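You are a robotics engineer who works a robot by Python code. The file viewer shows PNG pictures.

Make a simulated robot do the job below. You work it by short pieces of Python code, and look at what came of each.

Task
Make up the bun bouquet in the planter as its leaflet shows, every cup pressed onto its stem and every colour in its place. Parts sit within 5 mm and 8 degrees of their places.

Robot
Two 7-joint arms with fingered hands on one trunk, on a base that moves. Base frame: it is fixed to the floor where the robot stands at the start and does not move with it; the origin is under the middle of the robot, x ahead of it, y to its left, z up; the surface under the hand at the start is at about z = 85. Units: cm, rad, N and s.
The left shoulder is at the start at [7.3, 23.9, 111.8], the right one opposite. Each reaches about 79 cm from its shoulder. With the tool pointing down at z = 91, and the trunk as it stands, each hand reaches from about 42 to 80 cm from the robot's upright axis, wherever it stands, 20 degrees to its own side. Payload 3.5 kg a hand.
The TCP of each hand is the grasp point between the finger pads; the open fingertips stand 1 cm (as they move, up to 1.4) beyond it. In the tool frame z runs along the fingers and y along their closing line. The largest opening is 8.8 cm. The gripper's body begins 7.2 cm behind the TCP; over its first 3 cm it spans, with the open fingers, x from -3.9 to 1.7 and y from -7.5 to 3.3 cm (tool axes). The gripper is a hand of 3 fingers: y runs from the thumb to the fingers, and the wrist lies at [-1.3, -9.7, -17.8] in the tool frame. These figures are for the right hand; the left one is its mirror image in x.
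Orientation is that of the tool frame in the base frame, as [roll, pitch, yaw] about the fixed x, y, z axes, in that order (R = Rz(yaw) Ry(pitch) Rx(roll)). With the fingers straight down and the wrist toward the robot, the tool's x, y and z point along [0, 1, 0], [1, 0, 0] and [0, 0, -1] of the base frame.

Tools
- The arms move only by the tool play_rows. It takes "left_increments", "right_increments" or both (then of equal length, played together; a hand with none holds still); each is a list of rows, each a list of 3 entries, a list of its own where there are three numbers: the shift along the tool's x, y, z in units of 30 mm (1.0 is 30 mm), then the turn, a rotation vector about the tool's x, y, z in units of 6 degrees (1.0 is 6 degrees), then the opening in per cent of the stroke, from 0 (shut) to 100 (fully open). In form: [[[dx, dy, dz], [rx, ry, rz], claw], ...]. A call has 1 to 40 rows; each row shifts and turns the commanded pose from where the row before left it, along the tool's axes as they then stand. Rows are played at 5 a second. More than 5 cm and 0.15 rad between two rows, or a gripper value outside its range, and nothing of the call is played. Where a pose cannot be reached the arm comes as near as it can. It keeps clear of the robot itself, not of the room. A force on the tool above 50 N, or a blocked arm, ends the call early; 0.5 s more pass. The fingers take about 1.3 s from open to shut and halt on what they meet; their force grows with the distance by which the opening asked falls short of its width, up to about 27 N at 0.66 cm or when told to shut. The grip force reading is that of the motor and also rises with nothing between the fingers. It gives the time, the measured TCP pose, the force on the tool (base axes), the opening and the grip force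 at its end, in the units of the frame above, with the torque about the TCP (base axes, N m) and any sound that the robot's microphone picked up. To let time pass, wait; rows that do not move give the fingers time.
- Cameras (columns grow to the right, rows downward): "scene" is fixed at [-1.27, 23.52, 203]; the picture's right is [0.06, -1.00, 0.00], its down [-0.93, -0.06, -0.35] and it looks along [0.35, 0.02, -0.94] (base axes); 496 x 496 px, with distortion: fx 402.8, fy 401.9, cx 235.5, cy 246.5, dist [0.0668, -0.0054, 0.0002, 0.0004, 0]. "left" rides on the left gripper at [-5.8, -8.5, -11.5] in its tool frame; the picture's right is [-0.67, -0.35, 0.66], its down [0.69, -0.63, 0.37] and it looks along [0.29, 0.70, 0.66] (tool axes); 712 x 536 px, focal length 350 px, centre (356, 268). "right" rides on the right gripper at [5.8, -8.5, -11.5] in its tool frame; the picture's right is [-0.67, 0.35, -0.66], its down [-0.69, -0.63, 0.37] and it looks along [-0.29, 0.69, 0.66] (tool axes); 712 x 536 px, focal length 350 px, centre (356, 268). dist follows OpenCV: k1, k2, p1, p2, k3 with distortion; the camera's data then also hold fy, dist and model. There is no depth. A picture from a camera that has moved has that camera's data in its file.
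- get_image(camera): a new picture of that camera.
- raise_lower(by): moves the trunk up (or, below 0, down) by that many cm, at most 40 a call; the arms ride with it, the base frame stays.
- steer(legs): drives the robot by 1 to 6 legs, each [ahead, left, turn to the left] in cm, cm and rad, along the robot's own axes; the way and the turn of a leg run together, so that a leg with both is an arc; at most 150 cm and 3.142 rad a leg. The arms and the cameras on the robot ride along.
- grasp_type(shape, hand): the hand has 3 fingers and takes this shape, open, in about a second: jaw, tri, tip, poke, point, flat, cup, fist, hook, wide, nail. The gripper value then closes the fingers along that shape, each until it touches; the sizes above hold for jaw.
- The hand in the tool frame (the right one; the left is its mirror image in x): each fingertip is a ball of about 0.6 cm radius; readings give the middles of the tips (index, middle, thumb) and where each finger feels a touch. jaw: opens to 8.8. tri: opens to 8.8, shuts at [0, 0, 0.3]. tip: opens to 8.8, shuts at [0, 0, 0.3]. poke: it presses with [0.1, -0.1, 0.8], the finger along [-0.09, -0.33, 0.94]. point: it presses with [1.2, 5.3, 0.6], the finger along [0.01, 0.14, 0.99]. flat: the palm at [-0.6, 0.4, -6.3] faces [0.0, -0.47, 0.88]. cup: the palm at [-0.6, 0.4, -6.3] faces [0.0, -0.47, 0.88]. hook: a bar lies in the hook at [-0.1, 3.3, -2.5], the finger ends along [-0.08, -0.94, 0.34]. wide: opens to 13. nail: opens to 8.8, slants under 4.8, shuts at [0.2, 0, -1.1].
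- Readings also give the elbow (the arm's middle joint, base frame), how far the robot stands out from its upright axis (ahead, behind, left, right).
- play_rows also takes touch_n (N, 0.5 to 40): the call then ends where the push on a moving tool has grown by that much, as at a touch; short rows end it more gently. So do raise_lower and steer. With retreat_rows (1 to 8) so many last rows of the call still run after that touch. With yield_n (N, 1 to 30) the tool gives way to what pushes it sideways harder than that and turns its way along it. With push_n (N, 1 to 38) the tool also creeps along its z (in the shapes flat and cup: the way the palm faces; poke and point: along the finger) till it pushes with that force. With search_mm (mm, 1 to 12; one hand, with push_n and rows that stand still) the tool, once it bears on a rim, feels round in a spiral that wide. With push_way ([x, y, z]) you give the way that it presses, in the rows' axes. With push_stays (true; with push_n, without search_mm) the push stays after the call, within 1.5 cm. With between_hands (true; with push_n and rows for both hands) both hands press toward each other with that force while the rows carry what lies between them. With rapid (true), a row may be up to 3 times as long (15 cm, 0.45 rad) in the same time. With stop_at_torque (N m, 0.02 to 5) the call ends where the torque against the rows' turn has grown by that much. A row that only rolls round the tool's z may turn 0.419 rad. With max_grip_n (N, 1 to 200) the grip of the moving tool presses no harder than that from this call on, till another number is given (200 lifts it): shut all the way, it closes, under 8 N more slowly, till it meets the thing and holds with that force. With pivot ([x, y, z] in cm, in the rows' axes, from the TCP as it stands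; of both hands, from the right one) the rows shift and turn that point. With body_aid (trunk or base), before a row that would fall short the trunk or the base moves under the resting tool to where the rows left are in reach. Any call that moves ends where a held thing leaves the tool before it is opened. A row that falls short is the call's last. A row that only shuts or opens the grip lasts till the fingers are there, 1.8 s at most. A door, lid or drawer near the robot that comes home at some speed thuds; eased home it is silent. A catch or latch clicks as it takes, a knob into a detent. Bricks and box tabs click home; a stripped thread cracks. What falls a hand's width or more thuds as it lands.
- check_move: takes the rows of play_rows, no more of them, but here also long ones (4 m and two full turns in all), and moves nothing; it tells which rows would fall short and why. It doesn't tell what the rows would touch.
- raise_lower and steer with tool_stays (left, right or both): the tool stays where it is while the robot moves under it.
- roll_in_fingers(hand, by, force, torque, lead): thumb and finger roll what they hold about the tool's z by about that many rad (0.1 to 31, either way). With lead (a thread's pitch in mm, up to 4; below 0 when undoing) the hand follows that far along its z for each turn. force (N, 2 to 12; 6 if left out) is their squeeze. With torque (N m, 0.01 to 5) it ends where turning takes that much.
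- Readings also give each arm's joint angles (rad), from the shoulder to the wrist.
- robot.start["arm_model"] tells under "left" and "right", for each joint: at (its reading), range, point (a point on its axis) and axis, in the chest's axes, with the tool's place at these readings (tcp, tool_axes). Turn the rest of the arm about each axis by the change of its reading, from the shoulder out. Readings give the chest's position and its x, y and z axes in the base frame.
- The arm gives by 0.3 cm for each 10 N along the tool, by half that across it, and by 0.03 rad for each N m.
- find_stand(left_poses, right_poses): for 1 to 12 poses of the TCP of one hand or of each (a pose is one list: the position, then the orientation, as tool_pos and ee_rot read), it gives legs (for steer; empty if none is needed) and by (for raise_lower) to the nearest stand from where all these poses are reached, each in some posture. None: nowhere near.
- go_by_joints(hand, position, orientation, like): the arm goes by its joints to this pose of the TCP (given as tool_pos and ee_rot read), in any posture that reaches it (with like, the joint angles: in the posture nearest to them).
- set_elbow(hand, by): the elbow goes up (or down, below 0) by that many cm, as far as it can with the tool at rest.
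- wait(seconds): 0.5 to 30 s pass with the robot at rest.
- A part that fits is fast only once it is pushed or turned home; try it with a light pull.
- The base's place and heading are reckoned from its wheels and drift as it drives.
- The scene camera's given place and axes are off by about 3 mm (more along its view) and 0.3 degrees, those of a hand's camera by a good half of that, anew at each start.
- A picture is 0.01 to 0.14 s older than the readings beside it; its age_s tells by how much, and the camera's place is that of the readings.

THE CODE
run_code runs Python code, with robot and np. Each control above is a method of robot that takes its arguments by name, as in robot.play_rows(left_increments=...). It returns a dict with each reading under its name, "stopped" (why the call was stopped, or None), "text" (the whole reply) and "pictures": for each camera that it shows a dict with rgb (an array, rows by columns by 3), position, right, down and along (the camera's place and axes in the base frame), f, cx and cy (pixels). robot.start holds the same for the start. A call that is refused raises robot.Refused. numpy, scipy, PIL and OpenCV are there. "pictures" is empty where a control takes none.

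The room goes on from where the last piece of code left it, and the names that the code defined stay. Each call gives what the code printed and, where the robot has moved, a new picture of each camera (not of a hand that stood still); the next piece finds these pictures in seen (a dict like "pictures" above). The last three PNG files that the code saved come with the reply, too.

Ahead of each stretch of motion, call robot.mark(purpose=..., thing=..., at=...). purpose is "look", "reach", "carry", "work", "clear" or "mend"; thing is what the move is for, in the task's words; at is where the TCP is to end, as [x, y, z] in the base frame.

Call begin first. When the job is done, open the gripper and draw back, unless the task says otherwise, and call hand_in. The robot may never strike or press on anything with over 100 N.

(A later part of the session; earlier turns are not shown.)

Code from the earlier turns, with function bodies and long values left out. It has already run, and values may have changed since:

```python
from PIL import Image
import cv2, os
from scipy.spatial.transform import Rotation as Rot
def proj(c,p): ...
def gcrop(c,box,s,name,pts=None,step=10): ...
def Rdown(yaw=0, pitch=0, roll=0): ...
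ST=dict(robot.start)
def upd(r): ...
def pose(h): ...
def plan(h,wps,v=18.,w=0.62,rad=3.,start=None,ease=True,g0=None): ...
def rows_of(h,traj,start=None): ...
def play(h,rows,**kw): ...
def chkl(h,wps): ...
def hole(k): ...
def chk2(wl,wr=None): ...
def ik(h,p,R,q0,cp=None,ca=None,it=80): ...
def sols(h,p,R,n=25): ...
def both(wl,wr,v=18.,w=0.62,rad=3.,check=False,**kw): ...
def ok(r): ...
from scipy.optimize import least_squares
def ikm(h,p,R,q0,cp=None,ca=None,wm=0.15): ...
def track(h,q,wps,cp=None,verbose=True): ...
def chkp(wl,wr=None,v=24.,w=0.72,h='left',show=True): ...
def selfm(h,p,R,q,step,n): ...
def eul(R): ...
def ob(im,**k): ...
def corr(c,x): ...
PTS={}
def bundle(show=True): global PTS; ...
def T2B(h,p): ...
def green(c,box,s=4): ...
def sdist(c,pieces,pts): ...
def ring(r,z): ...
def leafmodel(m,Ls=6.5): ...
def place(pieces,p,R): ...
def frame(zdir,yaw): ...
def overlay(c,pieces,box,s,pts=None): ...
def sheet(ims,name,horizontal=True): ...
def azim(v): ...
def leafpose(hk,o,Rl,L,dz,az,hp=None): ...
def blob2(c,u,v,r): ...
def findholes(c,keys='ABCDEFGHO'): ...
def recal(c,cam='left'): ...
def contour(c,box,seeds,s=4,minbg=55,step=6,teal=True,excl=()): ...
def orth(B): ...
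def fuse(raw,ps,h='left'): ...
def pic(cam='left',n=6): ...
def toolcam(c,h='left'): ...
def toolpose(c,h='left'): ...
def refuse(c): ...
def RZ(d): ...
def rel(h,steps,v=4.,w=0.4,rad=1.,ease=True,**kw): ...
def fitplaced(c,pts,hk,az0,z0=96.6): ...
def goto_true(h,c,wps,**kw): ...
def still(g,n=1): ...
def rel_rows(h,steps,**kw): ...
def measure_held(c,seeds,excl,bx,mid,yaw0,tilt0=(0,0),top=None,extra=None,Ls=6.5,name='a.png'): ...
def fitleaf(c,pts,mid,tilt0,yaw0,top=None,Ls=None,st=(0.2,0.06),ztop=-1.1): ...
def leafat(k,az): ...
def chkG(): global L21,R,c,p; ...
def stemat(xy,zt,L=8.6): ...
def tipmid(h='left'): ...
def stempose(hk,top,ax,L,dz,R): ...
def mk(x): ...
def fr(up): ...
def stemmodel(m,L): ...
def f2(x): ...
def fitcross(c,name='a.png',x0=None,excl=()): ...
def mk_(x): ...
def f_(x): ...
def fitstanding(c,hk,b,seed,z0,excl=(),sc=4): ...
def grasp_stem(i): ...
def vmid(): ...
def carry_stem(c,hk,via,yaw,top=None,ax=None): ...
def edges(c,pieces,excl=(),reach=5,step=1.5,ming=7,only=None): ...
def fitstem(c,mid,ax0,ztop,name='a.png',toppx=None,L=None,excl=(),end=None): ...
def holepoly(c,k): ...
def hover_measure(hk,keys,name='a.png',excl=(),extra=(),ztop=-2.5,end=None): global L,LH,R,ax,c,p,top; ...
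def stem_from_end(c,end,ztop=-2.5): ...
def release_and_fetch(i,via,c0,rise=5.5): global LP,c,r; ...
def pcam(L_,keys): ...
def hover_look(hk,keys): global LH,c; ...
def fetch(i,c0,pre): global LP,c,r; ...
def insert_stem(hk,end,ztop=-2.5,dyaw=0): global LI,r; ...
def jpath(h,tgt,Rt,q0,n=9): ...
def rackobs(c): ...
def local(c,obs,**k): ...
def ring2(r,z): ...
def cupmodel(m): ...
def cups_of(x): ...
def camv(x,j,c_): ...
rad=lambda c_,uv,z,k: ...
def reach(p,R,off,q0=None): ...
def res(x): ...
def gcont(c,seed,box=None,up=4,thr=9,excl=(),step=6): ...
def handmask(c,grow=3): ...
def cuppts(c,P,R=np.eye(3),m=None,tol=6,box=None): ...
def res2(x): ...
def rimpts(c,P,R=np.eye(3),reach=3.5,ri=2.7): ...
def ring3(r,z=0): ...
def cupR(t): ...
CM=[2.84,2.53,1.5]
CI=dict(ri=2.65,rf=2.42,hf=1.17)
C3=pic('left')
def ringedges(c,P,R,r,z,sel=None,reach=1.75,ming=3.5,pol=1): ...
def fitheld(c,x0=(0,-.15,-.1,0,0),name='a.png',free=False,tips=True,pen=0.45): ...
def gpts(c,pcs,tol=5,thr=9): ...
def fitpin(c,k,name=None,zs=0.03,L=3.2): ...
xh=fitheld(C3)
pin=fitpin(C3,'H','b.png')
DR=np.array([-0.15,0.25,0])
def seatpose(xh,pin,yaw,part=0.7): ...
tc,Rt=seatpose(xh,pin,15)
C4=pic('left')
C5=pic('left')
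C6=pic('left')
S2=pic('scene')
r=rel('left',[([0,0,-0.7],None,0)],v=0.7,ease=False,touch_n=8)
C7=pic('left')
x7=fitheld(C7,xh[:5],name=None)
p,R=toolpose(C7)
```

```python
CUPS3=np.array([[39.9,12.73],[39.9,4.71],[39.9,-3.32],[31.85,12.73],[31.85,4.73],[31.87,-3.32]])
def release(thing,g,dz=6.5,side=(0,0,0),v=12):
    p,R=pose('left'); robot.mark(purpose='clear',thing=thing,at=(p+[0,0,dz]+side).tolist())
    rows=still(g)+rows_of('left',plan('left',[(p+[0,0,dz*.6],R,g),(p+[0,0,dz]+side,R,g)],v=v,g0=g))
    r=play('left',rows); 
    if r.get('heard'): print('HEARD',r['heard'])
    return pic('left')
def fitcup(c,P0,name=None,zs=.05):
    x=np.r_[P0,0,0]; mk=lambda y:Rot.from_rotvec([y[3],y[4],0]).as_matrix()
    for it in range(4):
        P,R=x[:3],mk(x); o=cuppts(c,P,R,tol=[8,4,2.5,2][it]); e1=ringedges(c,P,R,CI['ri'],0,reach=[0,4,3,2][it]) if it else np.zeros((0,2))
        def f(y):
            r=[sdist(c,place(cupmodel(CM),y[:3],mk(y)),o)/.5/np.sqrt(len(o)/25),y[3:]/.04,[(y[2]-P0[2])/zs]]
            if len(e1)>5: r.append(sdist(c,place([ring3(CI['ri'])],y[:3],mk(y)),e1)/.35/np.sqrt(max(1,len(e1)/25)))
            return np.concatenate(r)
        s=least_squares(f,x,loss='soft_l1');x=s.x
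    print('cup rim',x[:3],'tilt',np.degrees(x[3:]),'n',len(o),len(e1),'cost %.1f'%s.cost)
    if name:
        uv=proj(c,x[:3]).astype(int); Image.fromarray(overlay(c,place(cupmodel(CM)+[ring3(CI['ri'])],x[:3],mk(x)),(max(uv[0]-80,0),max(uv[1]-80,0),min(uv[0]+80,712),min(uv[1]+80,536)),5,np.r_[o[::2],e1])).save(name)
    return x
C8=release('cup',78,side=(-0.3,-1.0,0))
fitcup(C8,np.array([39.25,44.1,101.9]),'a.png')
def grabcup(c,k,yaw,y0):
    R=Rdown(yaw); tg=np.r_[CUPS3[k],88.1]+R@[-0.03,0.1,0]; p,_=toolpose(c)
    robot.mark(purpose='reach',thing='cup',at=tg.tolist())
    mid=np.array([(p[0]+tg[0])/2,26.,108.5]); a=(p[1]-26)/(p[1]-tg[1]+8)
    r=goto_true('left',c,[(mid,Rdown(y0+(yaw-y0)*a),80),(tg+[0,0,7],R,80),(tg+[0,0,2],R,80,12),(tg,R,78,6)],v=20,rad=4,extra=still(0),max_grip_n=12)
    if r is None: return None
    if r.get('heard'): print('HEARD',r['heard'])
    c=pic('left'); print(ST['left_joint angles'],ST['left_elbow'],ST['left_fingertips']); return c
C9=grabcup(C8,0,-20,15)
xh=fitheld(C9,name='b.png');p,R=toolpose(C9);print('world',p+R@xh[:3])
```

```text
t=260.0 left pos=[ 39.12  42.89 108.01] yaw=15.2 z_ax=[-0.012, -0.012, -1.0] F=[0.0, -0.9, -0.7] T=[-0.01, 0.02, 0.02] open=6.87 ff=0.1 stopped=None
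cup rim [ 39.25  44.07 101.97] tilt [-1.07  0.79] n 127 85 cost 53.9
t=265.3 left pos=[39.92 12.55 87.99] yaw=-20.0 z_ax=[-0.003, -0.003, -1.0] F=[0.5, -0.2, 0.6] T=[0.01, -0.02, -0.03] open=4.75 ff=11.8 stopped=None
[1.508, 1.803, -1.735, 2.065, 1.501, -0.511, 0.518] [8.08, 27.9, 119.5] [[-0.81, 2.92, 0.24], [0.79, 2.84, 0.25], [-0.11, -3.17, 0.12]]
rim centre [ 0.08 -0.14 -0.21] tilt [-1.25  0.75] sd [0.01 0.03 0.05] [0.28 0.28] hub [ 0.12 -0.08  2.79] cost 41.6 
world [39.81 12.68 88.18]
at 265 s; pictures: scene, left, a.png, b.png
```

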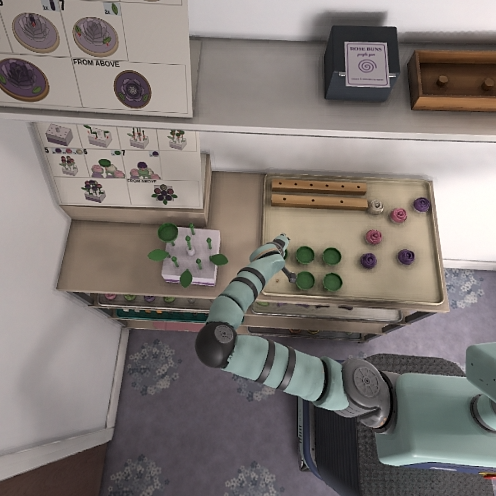

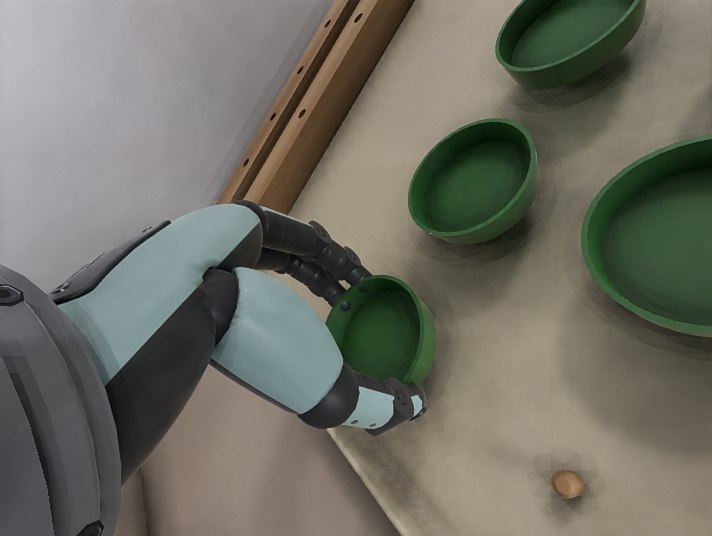

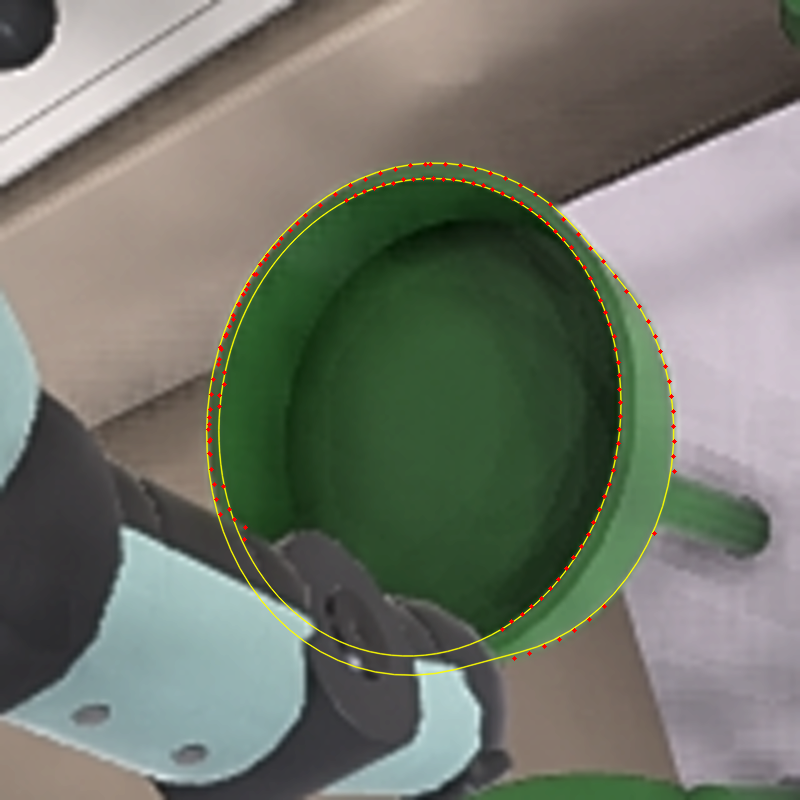

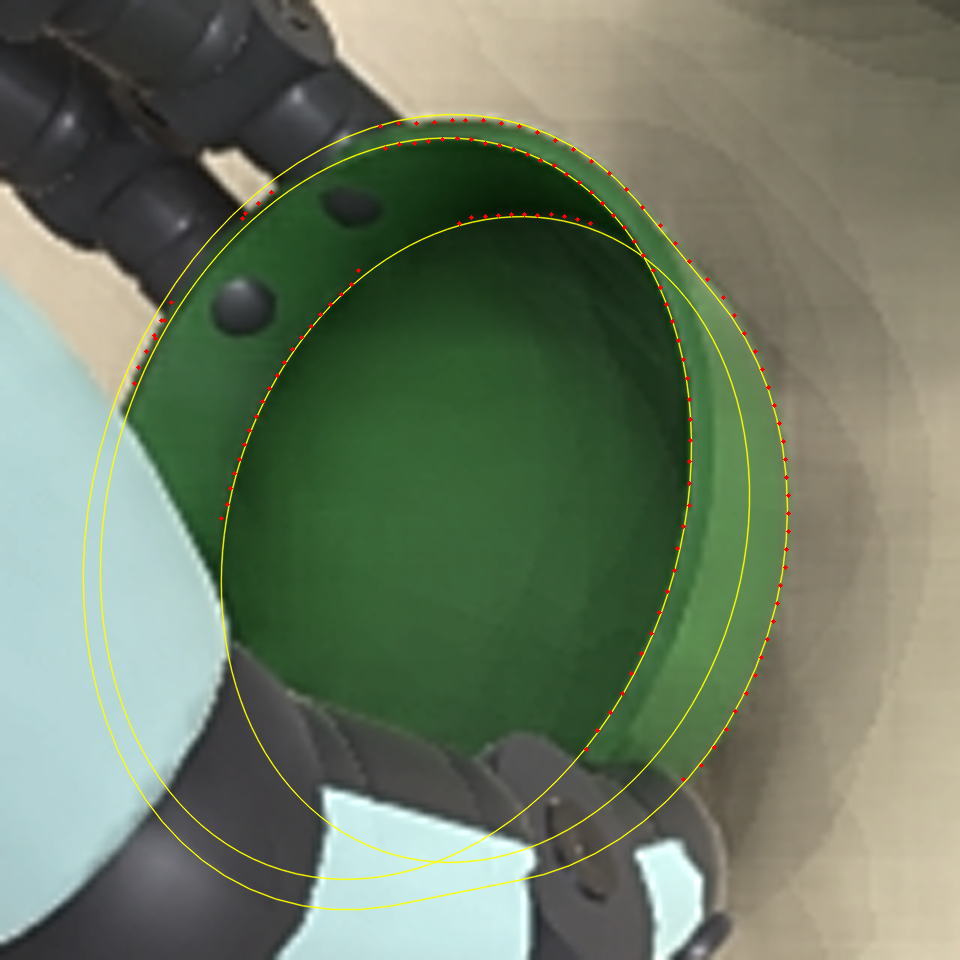

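```python
TOP={k:np.r_[PTS['h'+k][:2],100.35]+DR for k in 'ABDFH'}; TOP['O']=np.array([37.3,38.36,104.37])
def carrycup(c,k,yaw,y0,via,hov=7.5):
    p,R=toolpose(c); robot.mark(purpose='carry',thing='cup',at=(TOP[k]+[0,0,1.4]).tolist())
    pts=[p+[0,0,7]]+[np.array(v,float) for v in via]+[TOP[k]+[0,0,hov]]
    d=np.r_[0,np.cumsum(np.linalg.norm(np.diff(pts,axis=0),axis=1))]
    wps=[(pts[0],R,0,12)]+[(pts[i],Rdown(y0+(yaw-y0)*d[i]/d[-1]),0) for i in range(1,len(pts))]
    r=goto_true('left',c,wps,v=19,rad=4)
    if r is None: return None
    if r.get('heard'): print('HEARD',r['heard'])
    c=pic('left'); print(ST['left_joint angles'],ST['left_elbow'],ST['left_fingertips']); return c
D1=carrycup(C9,'D',-15,-20,[(35.5,24.5,107.5)])
xh=fitheld(D1,xh[:5]); pin=fitpin(D1,'D','b.png')
```

```text
t=268.2 left pos=[ 32.28  35.64 107.8 ] yaw=-15.1 z_ax=[0.003, -0.003, -1.0] F=[0.6, 0.7, -0.8] T=[0.01, 0.0, 0.05] open=4.62 ff=12.3 stopped=None
[1.854, 2.173, -1.627, 1.464, 2.585, -1.396, -0.244] [-2.79, 27.55, 120.74] [[-0.75, 2.87, 0.32], [0.69, 2.89, 0.38], [0.02, -3.18, 0.25]]
rim centre [ 0.2  -0.06 -0.11] tilt [-0.29 -0.71] sd [0.01 0.04 0.05] [0.3  0.29] hub [ 0.16 -0.04  2.89] cost 32.8 
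pin D [ 32.36  35.48 100.34] lean off [-0.02  0.05] n 65 cost 11.6
at 268 s; pictures: scene, left, a.png, b.png
```

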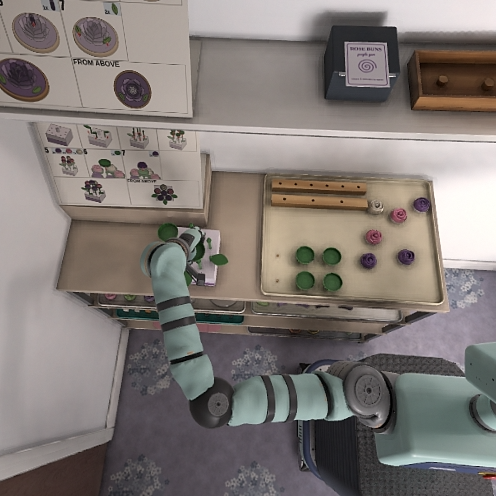

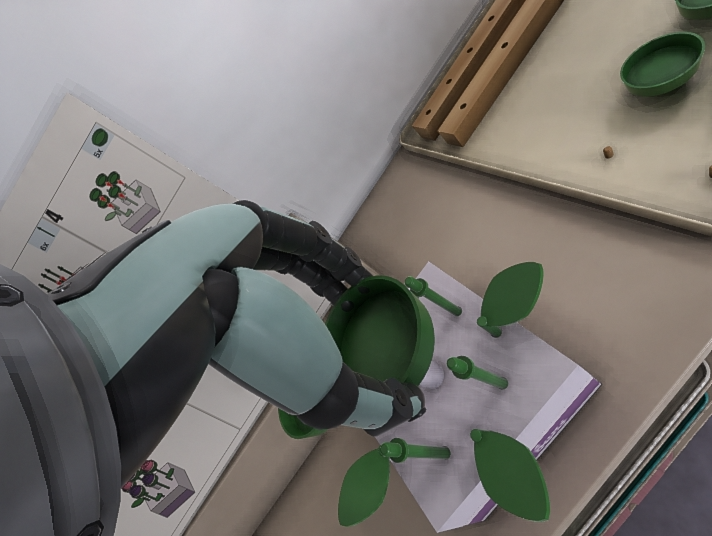

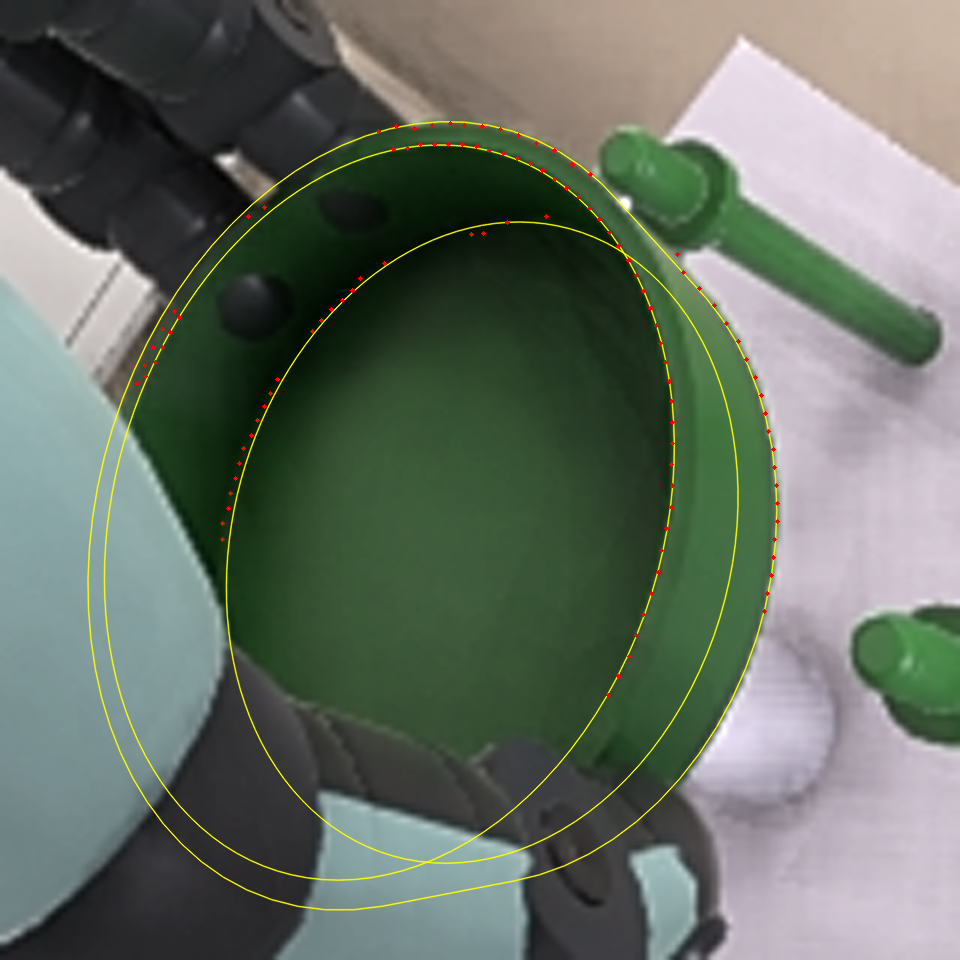

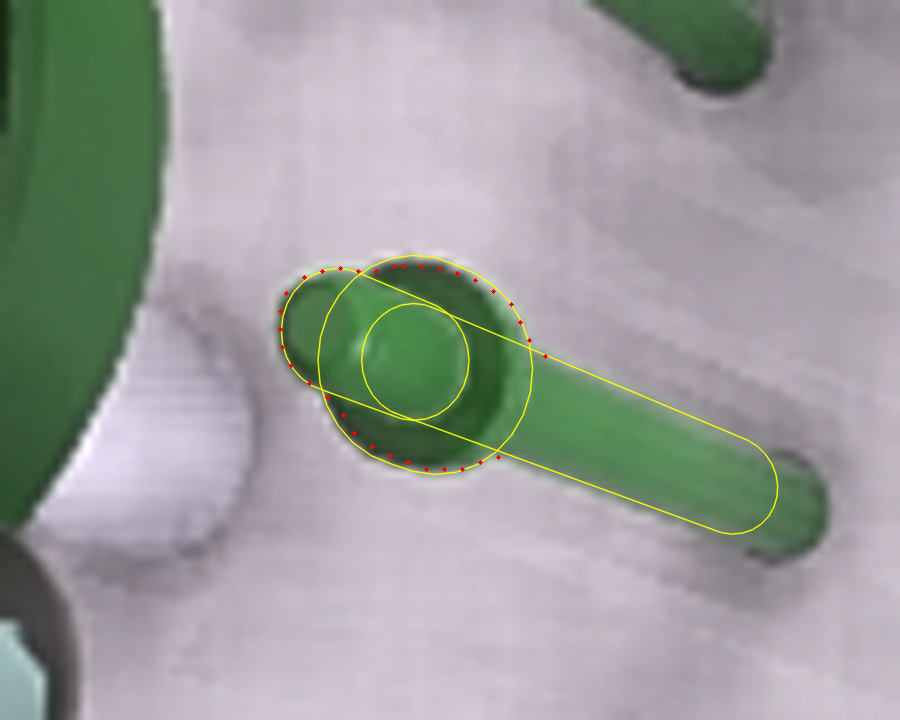

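```python
def presscup(c,xh,pin,yaw,tn=7):
    tc,Rt=seatpose(xh,pin,yaw); robot.mark(purpose='work',thing='cup',at=(tc-[0,0,1.5]).tolist())
    r=goto_true('left',c,[(tc+[0,0,1.8],Rt,0),(tc+[0,0,0.3],Rt,0),(tc-[0,0,1.1],Rt,0,1.5),(tc-[0,0,2.3],Rt,0,.9)],v=2.5,rad=.5,touch_n=tn)
    if r is None: return None
    c=pic('left'); x=fitheld(c,xh[:5],name=None); p,R=toolpose(c)
    print('HEARD',r.get('heard'),'| from first contact',p-tc,'rim world',p+R@x[:3],R@cupR(x[3:5])[:,2]); return c,r.get('heard'),p+R@x[:3]
D2,snd,rim=presscup(D1,xh,pin,-15)
```

```text
t=273.2 left pos=[ 32.44  35.25 101.52] yaw=-14.7 z_ax=[0.006, 0.015, -1.0] F=[0.6, -0.9, 2.1] T=[-0.02, -0.1, -0.01] open=4.57 ff=12.5 stopped=stopped in row 22 (left hand): the force on the tool changed by as much as was asked; the commanded pose now lies on the row's line, as far along as the tool got
rim centre [-0.12 -0.02 -0.74] tilt [10.66  6.37] sd [0.01 0.04 0.04] [0.49 0.39] hub [ 0.21 -0.58  2.19] cost 85.5 
HEARD snap | from first contact [ 0.07 -0.01 -1.71] rim world [ 32.37  35.16 102.25] [ 0.15 -0.17  0.97]
at 273 s; pictures: scene, left
```

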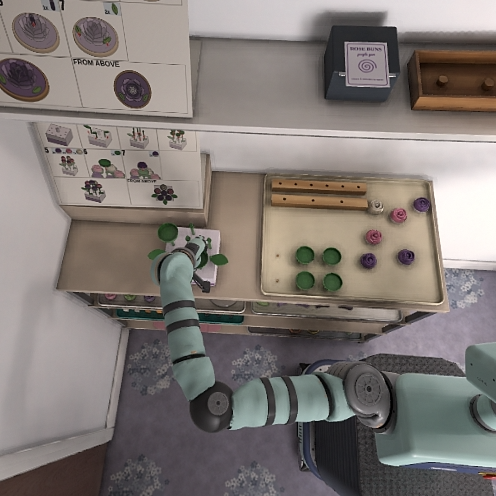

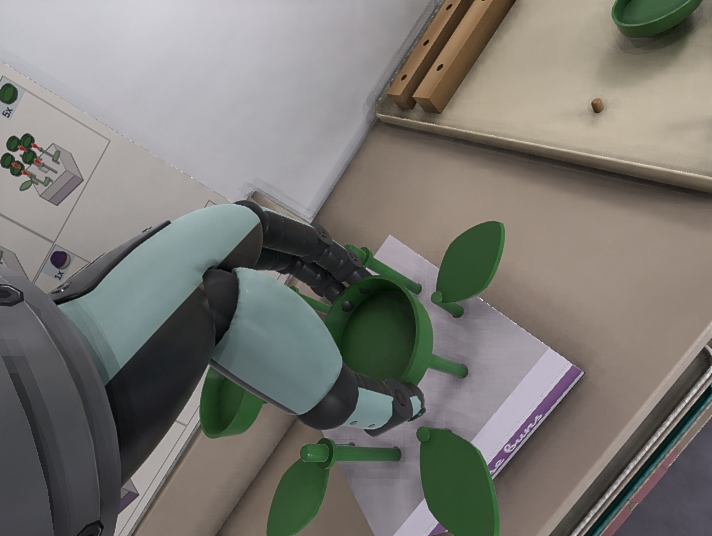

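```python
x=fitheld(D2,[0.2,-0.06,-0.35,0,0],name='a.png');gcrop(D2,(305,255,465,415),6,'b.png');print(ST['left_fingertips'],ST['left_touch'])
```

```text
rim centre [ 0.03 -0.07 -0.51] tilt [3.03 2.2 ] sd [0.01 0.04 0.05] [0.47 0.4 ] hub [ 0.14 -0.23  2.48] cost 62.5 
[[-0.79, 2.81, 0.4], [0.69, 2.89, 0.38], [0.02, -3.18, 0.25]] [[-0.64, 2.41, 0.23], [0.59, 2.46, 0.28], [-0.02, -2.73, 0.19]]
at 273 s; pictures: a.png, b.png
```

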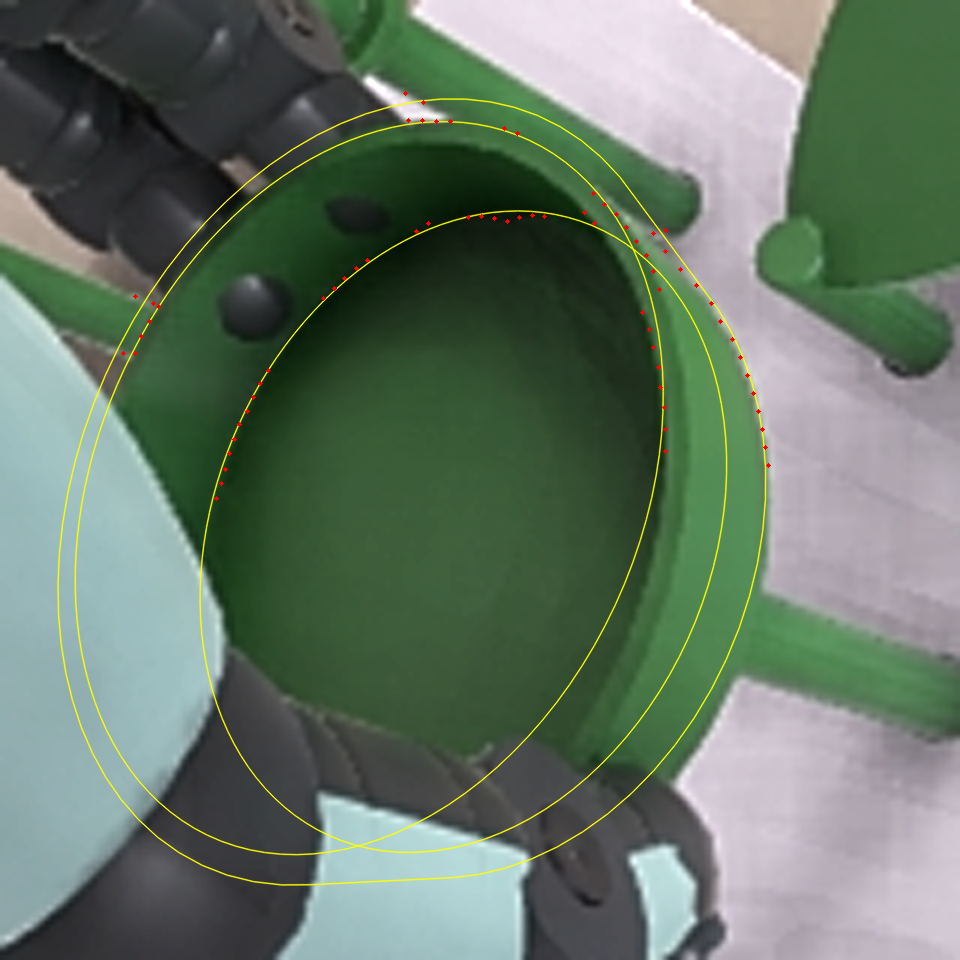

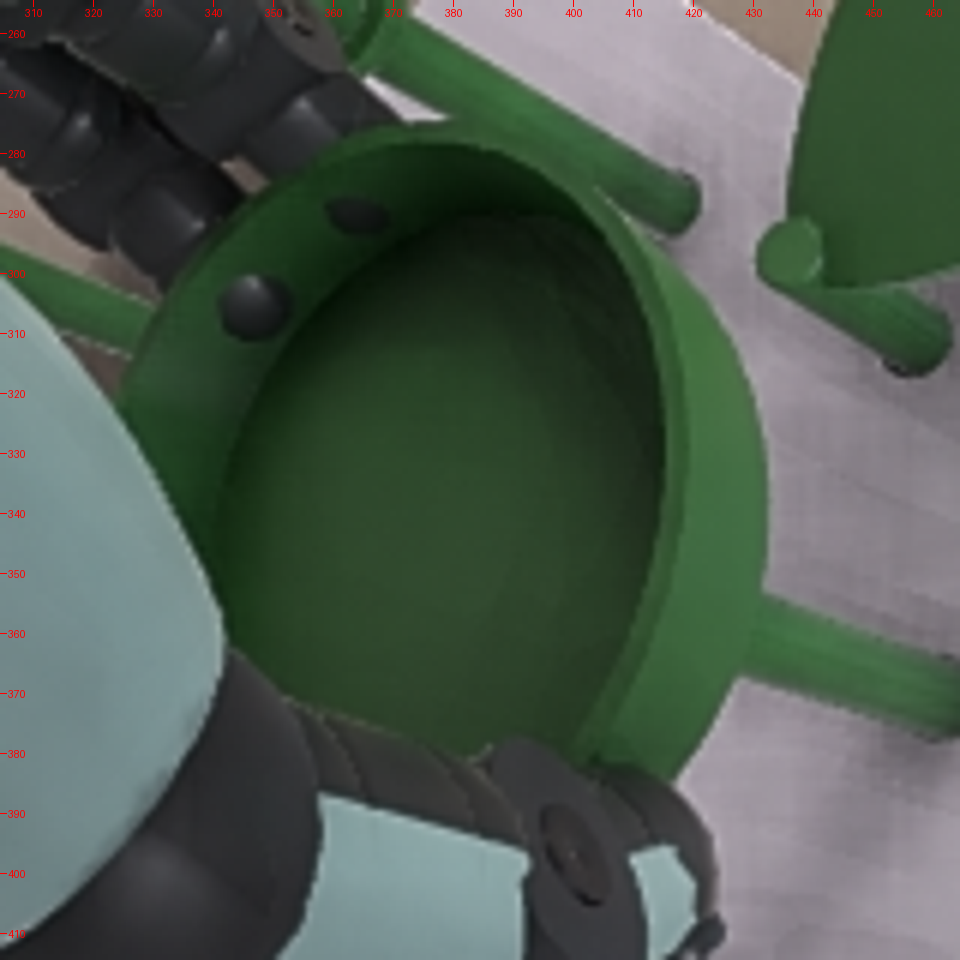

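```python
D3=release('cup',74,side=(0.2,-1.0,0))
xc=fitcup(D3,np.array([32.4,35.4,101.93]),'a.png')
if np.degrees(np.hypot(*xc[3:]))<4:
    D4=grabcup(D3,1,-25,-15)
    xh=fitheld(D4,name='b.png');p,R=toolpose(D4);print('world',p+R@xh[:3])
```

```text
t=275.5 left pos=[ 32.6   34.31 108.05] yaw=-14.6 z_ax=[-0.006, 0.017, -1.0] F=[-0.3, 0.9, -0.1] T=[0.02, 0.01, -0.02] open=6.51 ff=0.2 stopped=None
cup rim [ 32.23  35.46 101.94] tilt [-0.93 -0.71] n 84 77 cost 11.5
t=280.0 left pos=[39.89  4.64 87.99] yaw=-25.0 z_ax=[-0.002, -0.008, -1.0] F=[-1.4, 0.3, -0.7] T=[0.02, -0.02, -0.01] open=4.99 ff=11.5 stopped=None
[1.471, 1.672, -1.62, 2.182, 1.278, -0.641, 0.855] [11.67, 26.69, 118.42] [[-0.64, 3.16, 0.36], [0.75, 3.19, 0.34], [-0.04, -3.03, 0.3]]
rim centre [ 0.07  0.12 -0.1 ] tilt [0.16 1.94] sd [0.01 0.03 0.04] [0.27 0.28] hub [0.17 0.12 2.9 ] cost 42.7 
world [40.02  4.66 88.11]
at 280 s; pictures: scene, left, a.png, b.png
```

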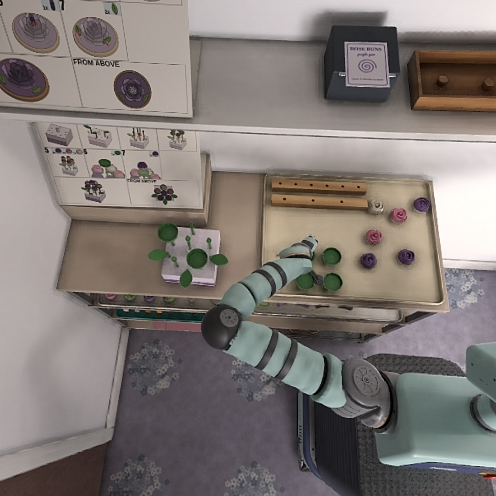

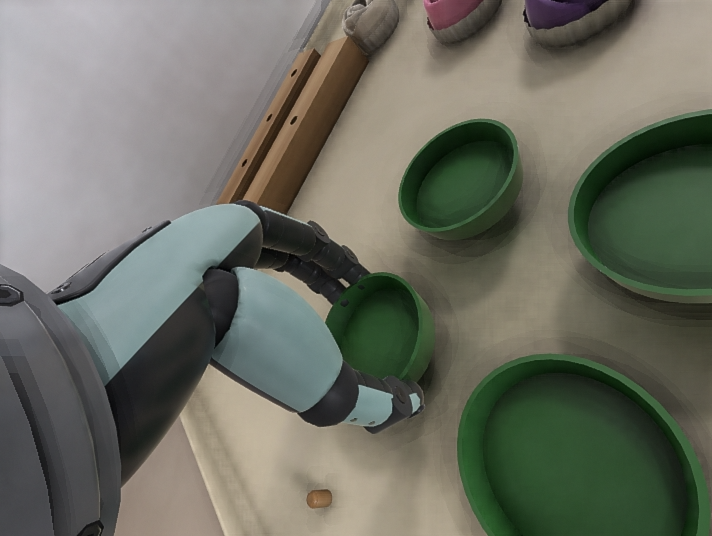

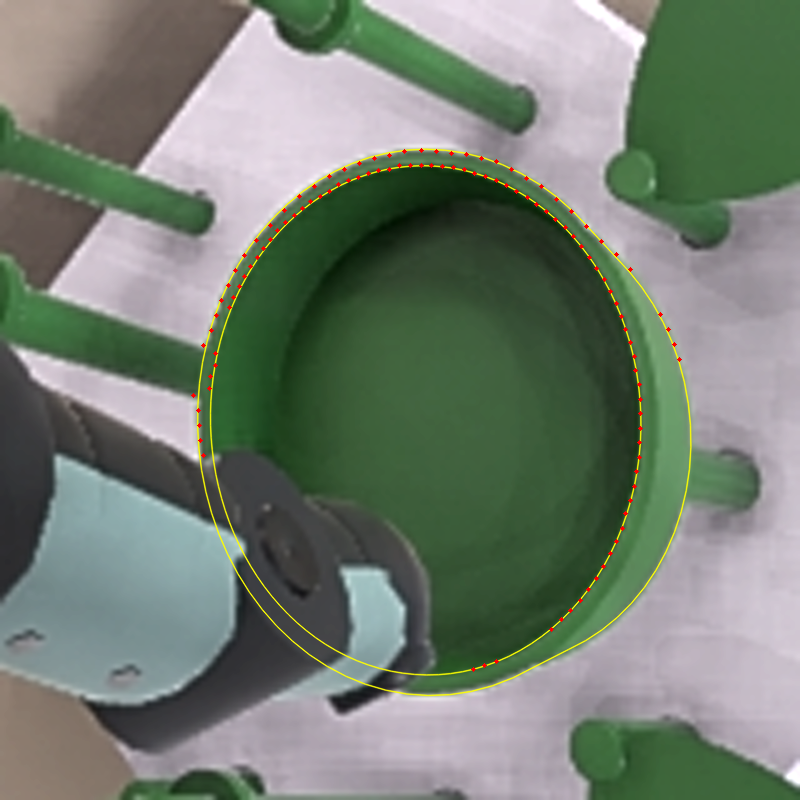

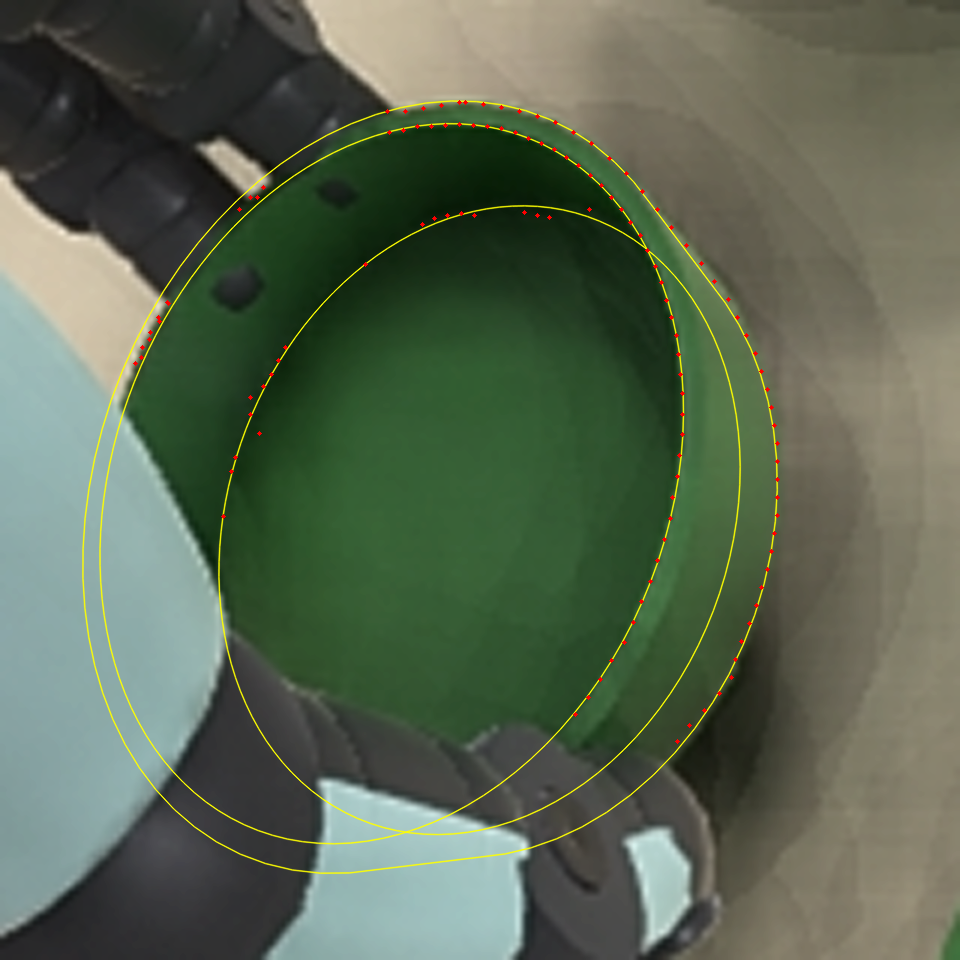

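```python
def handmask(c,grow=3):
    im=c['rgb'].astype(int); r,g,b=im[...,0],im[...,1],im[...,2]
    m=(((b>=r+1)&(g-b<8)&(g<85))|((b>r+10)&(g>r+10)&(g-b<12))).astype(np.uint8)
    m=cv2.morphologyEx(m,cv2.MORPH_OPEN,np.ones((3,3),np.uint8))
    return cv2.dilate(m,np.ones((2*grow+1,2*grow+1),np.uint8))>0
F1=carrycup(D4,'F',57,-25,[(34,22,107.5),(32.3,35,108.2)])
xh=fitheld(F1,xh[:5]); pin=fitpin(F1,'F','b.png')
```

```text
t=283.9 left pos=[ 32.7   41.82 108.04] yaw=56.9 z_ax=[0.008, 0.005, -1.0] F=[0.6, 0.5, 0.1] T=[-0.03, -0.01, 0.02] open=4.75 ff=11.7 stopped=None
[1.698, 2.133, -1.477, 1.606, 1.805, -1.47, 1.325] [-1.94, 27.36, 122.24] [[-0.83, 2.99, 0.29], [0.86, 3.12, 0.33], [-0.04, -3.03, 0.3]]
rim centre [0.24 0.35 0.24] tilt [-5.07 -1.09] sd [0.01 0.03 0.04] [0.27 0.34] hub [0.19 0.61 3.23] cost 76.6 
pin F [ 32.57  41.99 100.34] lean off [-0.08 -0.14] n 64 cost 12.9
at 284 s; pictures: scene, left, a.png, b.png
```

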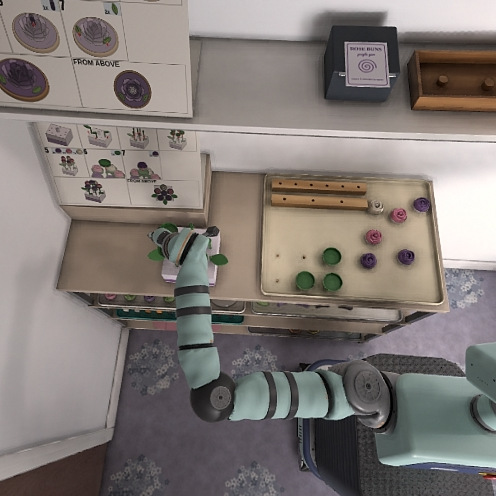

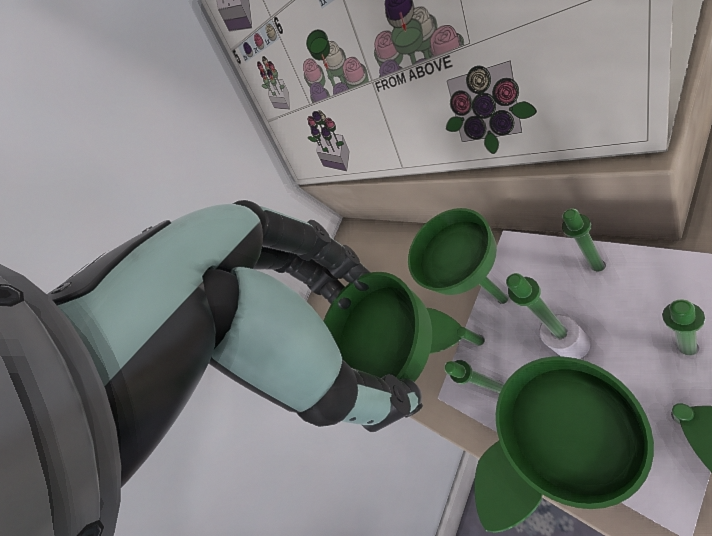

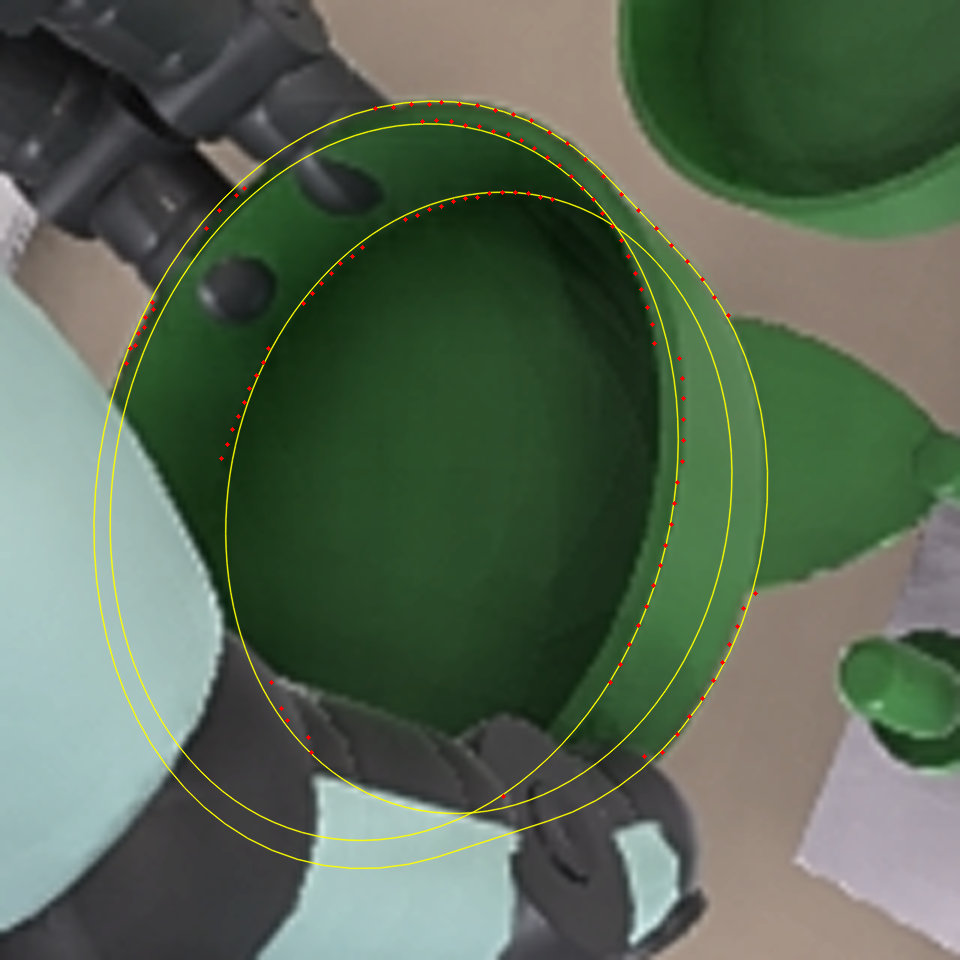

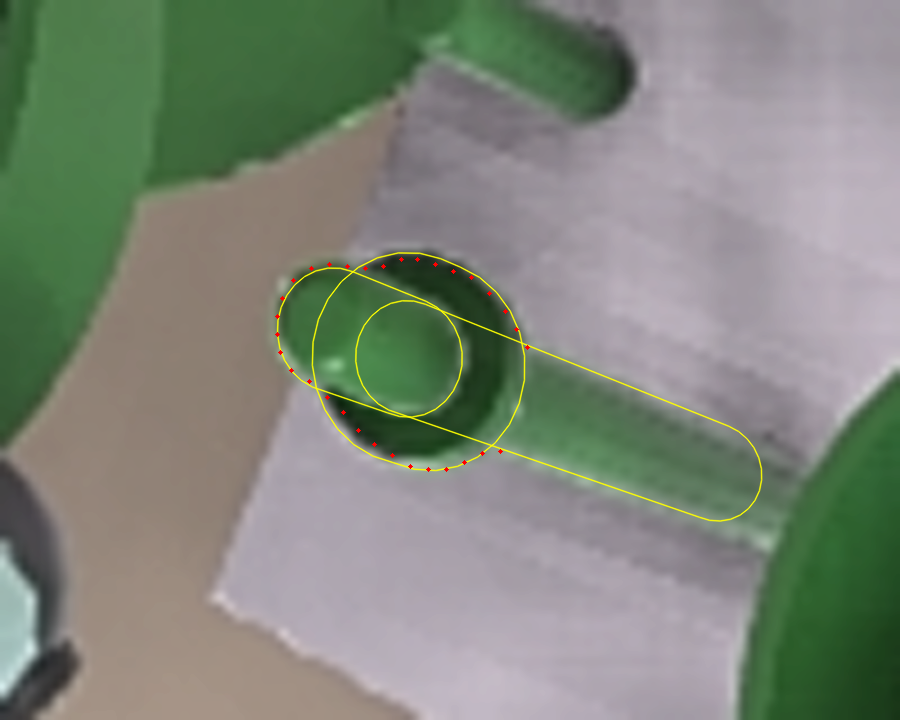

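```python
def fitheld(c,x0=None,name='a.png',free=False,tips=True):
    t=toolcam(c); F=np.array(ST['left_fingertips']); best=None
    yc=((F[0,1]+F[1,1])/2+F[2,1])/2+.04
    for st in ([.2,yc,-.15,0,0],[.1,yc,-.15,0,.02],[.28,yc,-.3,0,-.02]):
        x=np.r_[st,CI['ri'],CI['rf'],CI['hf'],CM]; pri=x[5:].copy()
        for it in range(4):
            P,R=x[:3],cupR(x[3:5]); o=cuppts(t,P,R,m=x[8:11],tol=[4,3,2,1.7][it])
            rim_=place([ring3(x[5])],P,R)
            ins=lambda q:sdist(t,rim_,q[None])[0]<-4 and q[1]<350
            e1=ringedges(t,P,R,x[5],0,reach=[4.5,3.5,2.5,2][it],sel=lambda q:q[0]>372 and q[1]<378); e2=ringedges(t,P,R,x[6],-x[7],sel=ins,reach=2.5,ming=2.,pol=0) if it>0 else np.zeros((0,2))
            def f(y):
                P,R=y[:3],cupR(y[3:5]); L=(F-P)@R; rad=np.linalg.norm(L[:,:2],axis=1)-(y[8]+(y[8]-y[9])/y[10]*np.minimum(L[:,2],0))
                r=[sdist(t,place(cupmodel(y[8:11]),P,R),o)/.5/np.sqrt(len(o)/25),(y[5:]-pri)/(.06 if free else .002),y[3:5]/.04,(rad-rad.mean())/.06]
                if len(e1)>5: r.append(sdist(t,place([ring3(y[5])],P,R),e1)/.35/np.sqrt(max(1,len(e1)/25)))
                if len(e2)>5: r.append(sdist(t,place([ring3(y[6],-y[7])],P,R),e2)/.5/np.sqrt(max(1,len(e2)/10)))
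                return np.concatenate(r)
            s=least_squares(f,x,loss='soft_l1'); x=s.x
        sc=s.cost-0.3*(len(e1)+len(o)/2)
        if best is None or sc<best[0]: best=(sc,s,x,o,e1,e2)
    _,s,x,o,e1,e2=best; P,R=x[:3],cupR(x[3:5])
    print('rim centre',P,'tilt',np.degrees(x[3:5]),'hub',P+R@[0,0,-3.0],'cost %.1f'%s.cost,len(o),len(e1),len(e2),x[5:] if free else '')
    if name: Image.fromarray(overlay(t,place(cupmodel(x[8:11])+[ring3(x[5]),ring3(x[6],-x[7])],P,R),(305,255,465,415),6,np.r_[o[::2],e1,e2])).save(name)
    return x
xh=fitheld(F1)
cH=fitcup(F1,np.array([39.25,44.05,101.93]));cD=fitcup(F1,np.array([32.3,35.4,101.93]))
print(np.linalg.norm(cH[:2]-pin[:2]),np.linalg.norm(cD[:2]-pin[:2]),np.degrees(np.arctan2(*(cH[:2]-pin[:2])[::-1])),np.degrees(np.arctan2(*(cD[:2]-pin[:2])[::-1])))
```

```text
rim centre [ 0.17  0.19 -0.1 ] tilt [-0.7  -1.04] hub [0.11 0.23 2.9 ] cost 37.4 82 43 32 
cup rim [ 39.3   44.04 101.96] tilt [-0.29  0.85] n 161 115 cost 49.6
cup rim [ 32.23  35.47 101.93] tilt [-0.09 -0.54] n 252 111 cost 16.0
7.032270761849832 6.533975890233237 16.918469833119723 -92.95585420830334
at 284 s; pictures: a.png
```

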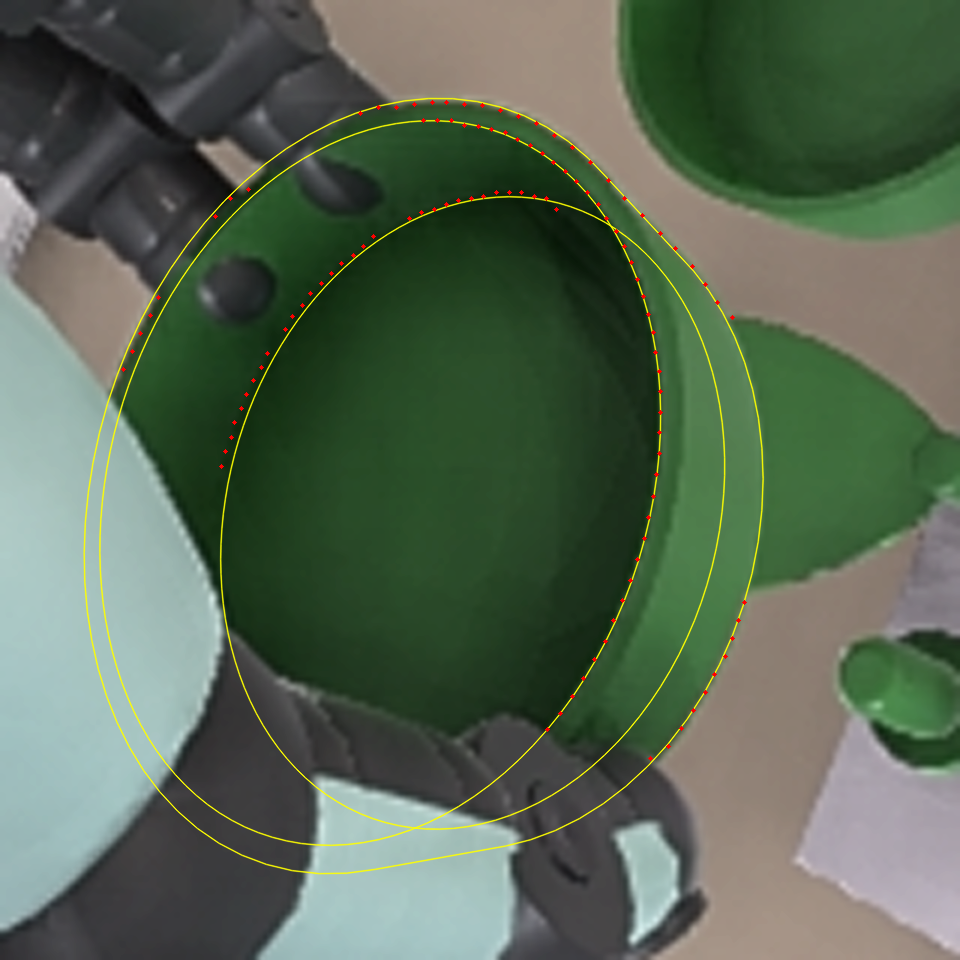

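```python
F2,snd,rim=presscup(F1,xh,pin,53,tn=6)
```

```text
t=288.9 left pos=[ 32.56  41.89 101.71] yaw=53.2 z_ax=[-0.019, 0.006, -1.0] F=[1.0, -0.3, 2.3] T=[0.12, -0.04, -0.02] open=4.72 ff=12.1 stopped=stopped in row 22 (left hand): the force on the tool changed by as much as was asked; the commanded pose now lies on the row's line, as far along as the tool got
rim centre [ 0.2   0.32 -0.  ] tilt [-2.22 -1.49] hub [0.12 0.44 2.99] cost 33.1 84 42 27 
HEARD snap | from first contact [-0.04  0.19 -1.63] rim world [ 32.56  42.32 101.61] [-0.02 -0.02  1.  ]
at 289 s; pictures: scene, left
```

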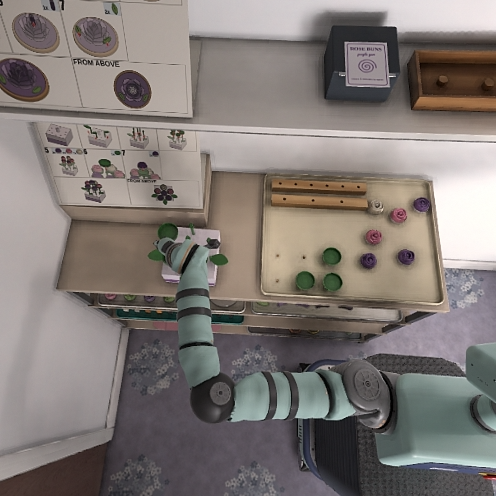

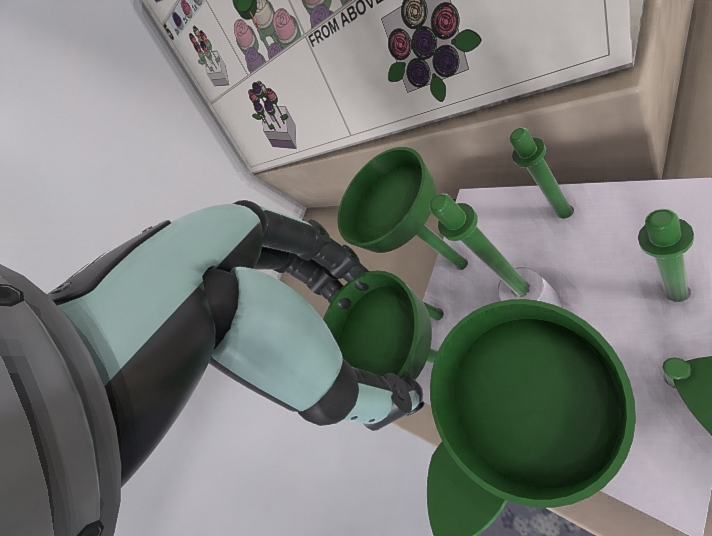

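```python
def release(thing,g,dz=6.5,side=(0,0,0),v=12,cen=(0,0)):
    p,R=pose('left'); robot.mark(purpose='clear',thing=thing,at=(p+[0,0,dz]+side).tolist()); o=R@[cen[0],cen[1],0]
    rows=[[[cen[0]/3,cen[1]/3,0],[0,0,0],g]]+still(g,2) if np.any(cen) else still(g)
    rows+=rows_of('left',plan('left',[(p+o+[0,0,dz*.6],R,g),(p+[0,0,dz]+side,R,g)],v=v,g0=g,start=(p+o,R)),start=(p+o,R))
    r=play('left',rows)
    if r.get('heard'): print('HEARD',r['heard'])
    return pic('left')
F3=release('cup',75,side=(0.2,-1.0,0))
xc=fitcup(F3,np.array([32.55,42.2,101.93]),'a.png',zs=.1)
if np.degrees(np.hypot(*xc[3:]))<4:
    def grabcup(c,k,yaw,y0,mx=None):
        R=Rdown(yaw); tg=np.r_[CUPS3[k],88.1]+R@[-0.08,0.05,0]; p,_=toolpose(c)
        robot.mark(purpose='reach',thing='cup',at=tg.tolist())
        mid=np.array([(p[0]+tg[0])/2 if mx is None else mx,26.,108.5]); a=(p[1]-26)/(p[1]-tg[1]+8)
        r=goto_true('left',c,[(mid,Rdown(y0+(yaw-y0)*a),80),(tg+[0,0,7],R,80),(tg+[0,0,2],R,80,12),(tg,R,78,6)],v=20,w=.68,rad=4,extra=still(0),max_grip_n=12)
        if r is None: return None
        if r.get('heard'): print('HEARD',r['heard'])
        c=pic('left'); print(ST['left_joint angles'],ST['left_elbow'],ST['left_fingertips']); return c
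    F4=grabcup(F3,4,-55,53,mx=34)
    if F4 is not None: xh=fitheld(F4,name='b.png');p,R=toolpose(F4);print('world',p+R@xh[:3])
```

```text
t=291.3 left pos=[ 32.73  40.9  108.04] yaw=53.2 z_ax=[-0.021, 0.004, -1.0] F=[0.3, -0.3, 0.3] T=[-0.01, 0.02, -0.02] open=6.71 ff=0.1 stopped=None
cup rim [ 32.45  42.24 101.9 ] tilt [-0.65 -1.03] n 119 102 cost 35.0
t=296.9 left pos=[31.82  4.53 88.43] yaw=-54.8 z_ax=[0.0, -0.004, -1.0] F=[-0.4, -0.2, -0.4] T=[0.02, 0.0, 0.02] open=5.17 ff=12.2 stopped=None
[1.618, 1.85, -1.854, 2.278, 1.986, -0.515, -0.351] [6.44, 27.72, 120.37] [[-0.71, 3.18, 0.4], [0.73, 3.14, 0.32], [-0.01, -3.26, 0.34]]
rim centre [ 0.12 -0.06  0.24] tilt [-0.42  0.55] hub [ 0.15 -0.04  3.24] cost 34.1 108 44 25 
world [31.92  4.66 88.18]
at 297 s; pictures: scene, left, a.png, b.png
```

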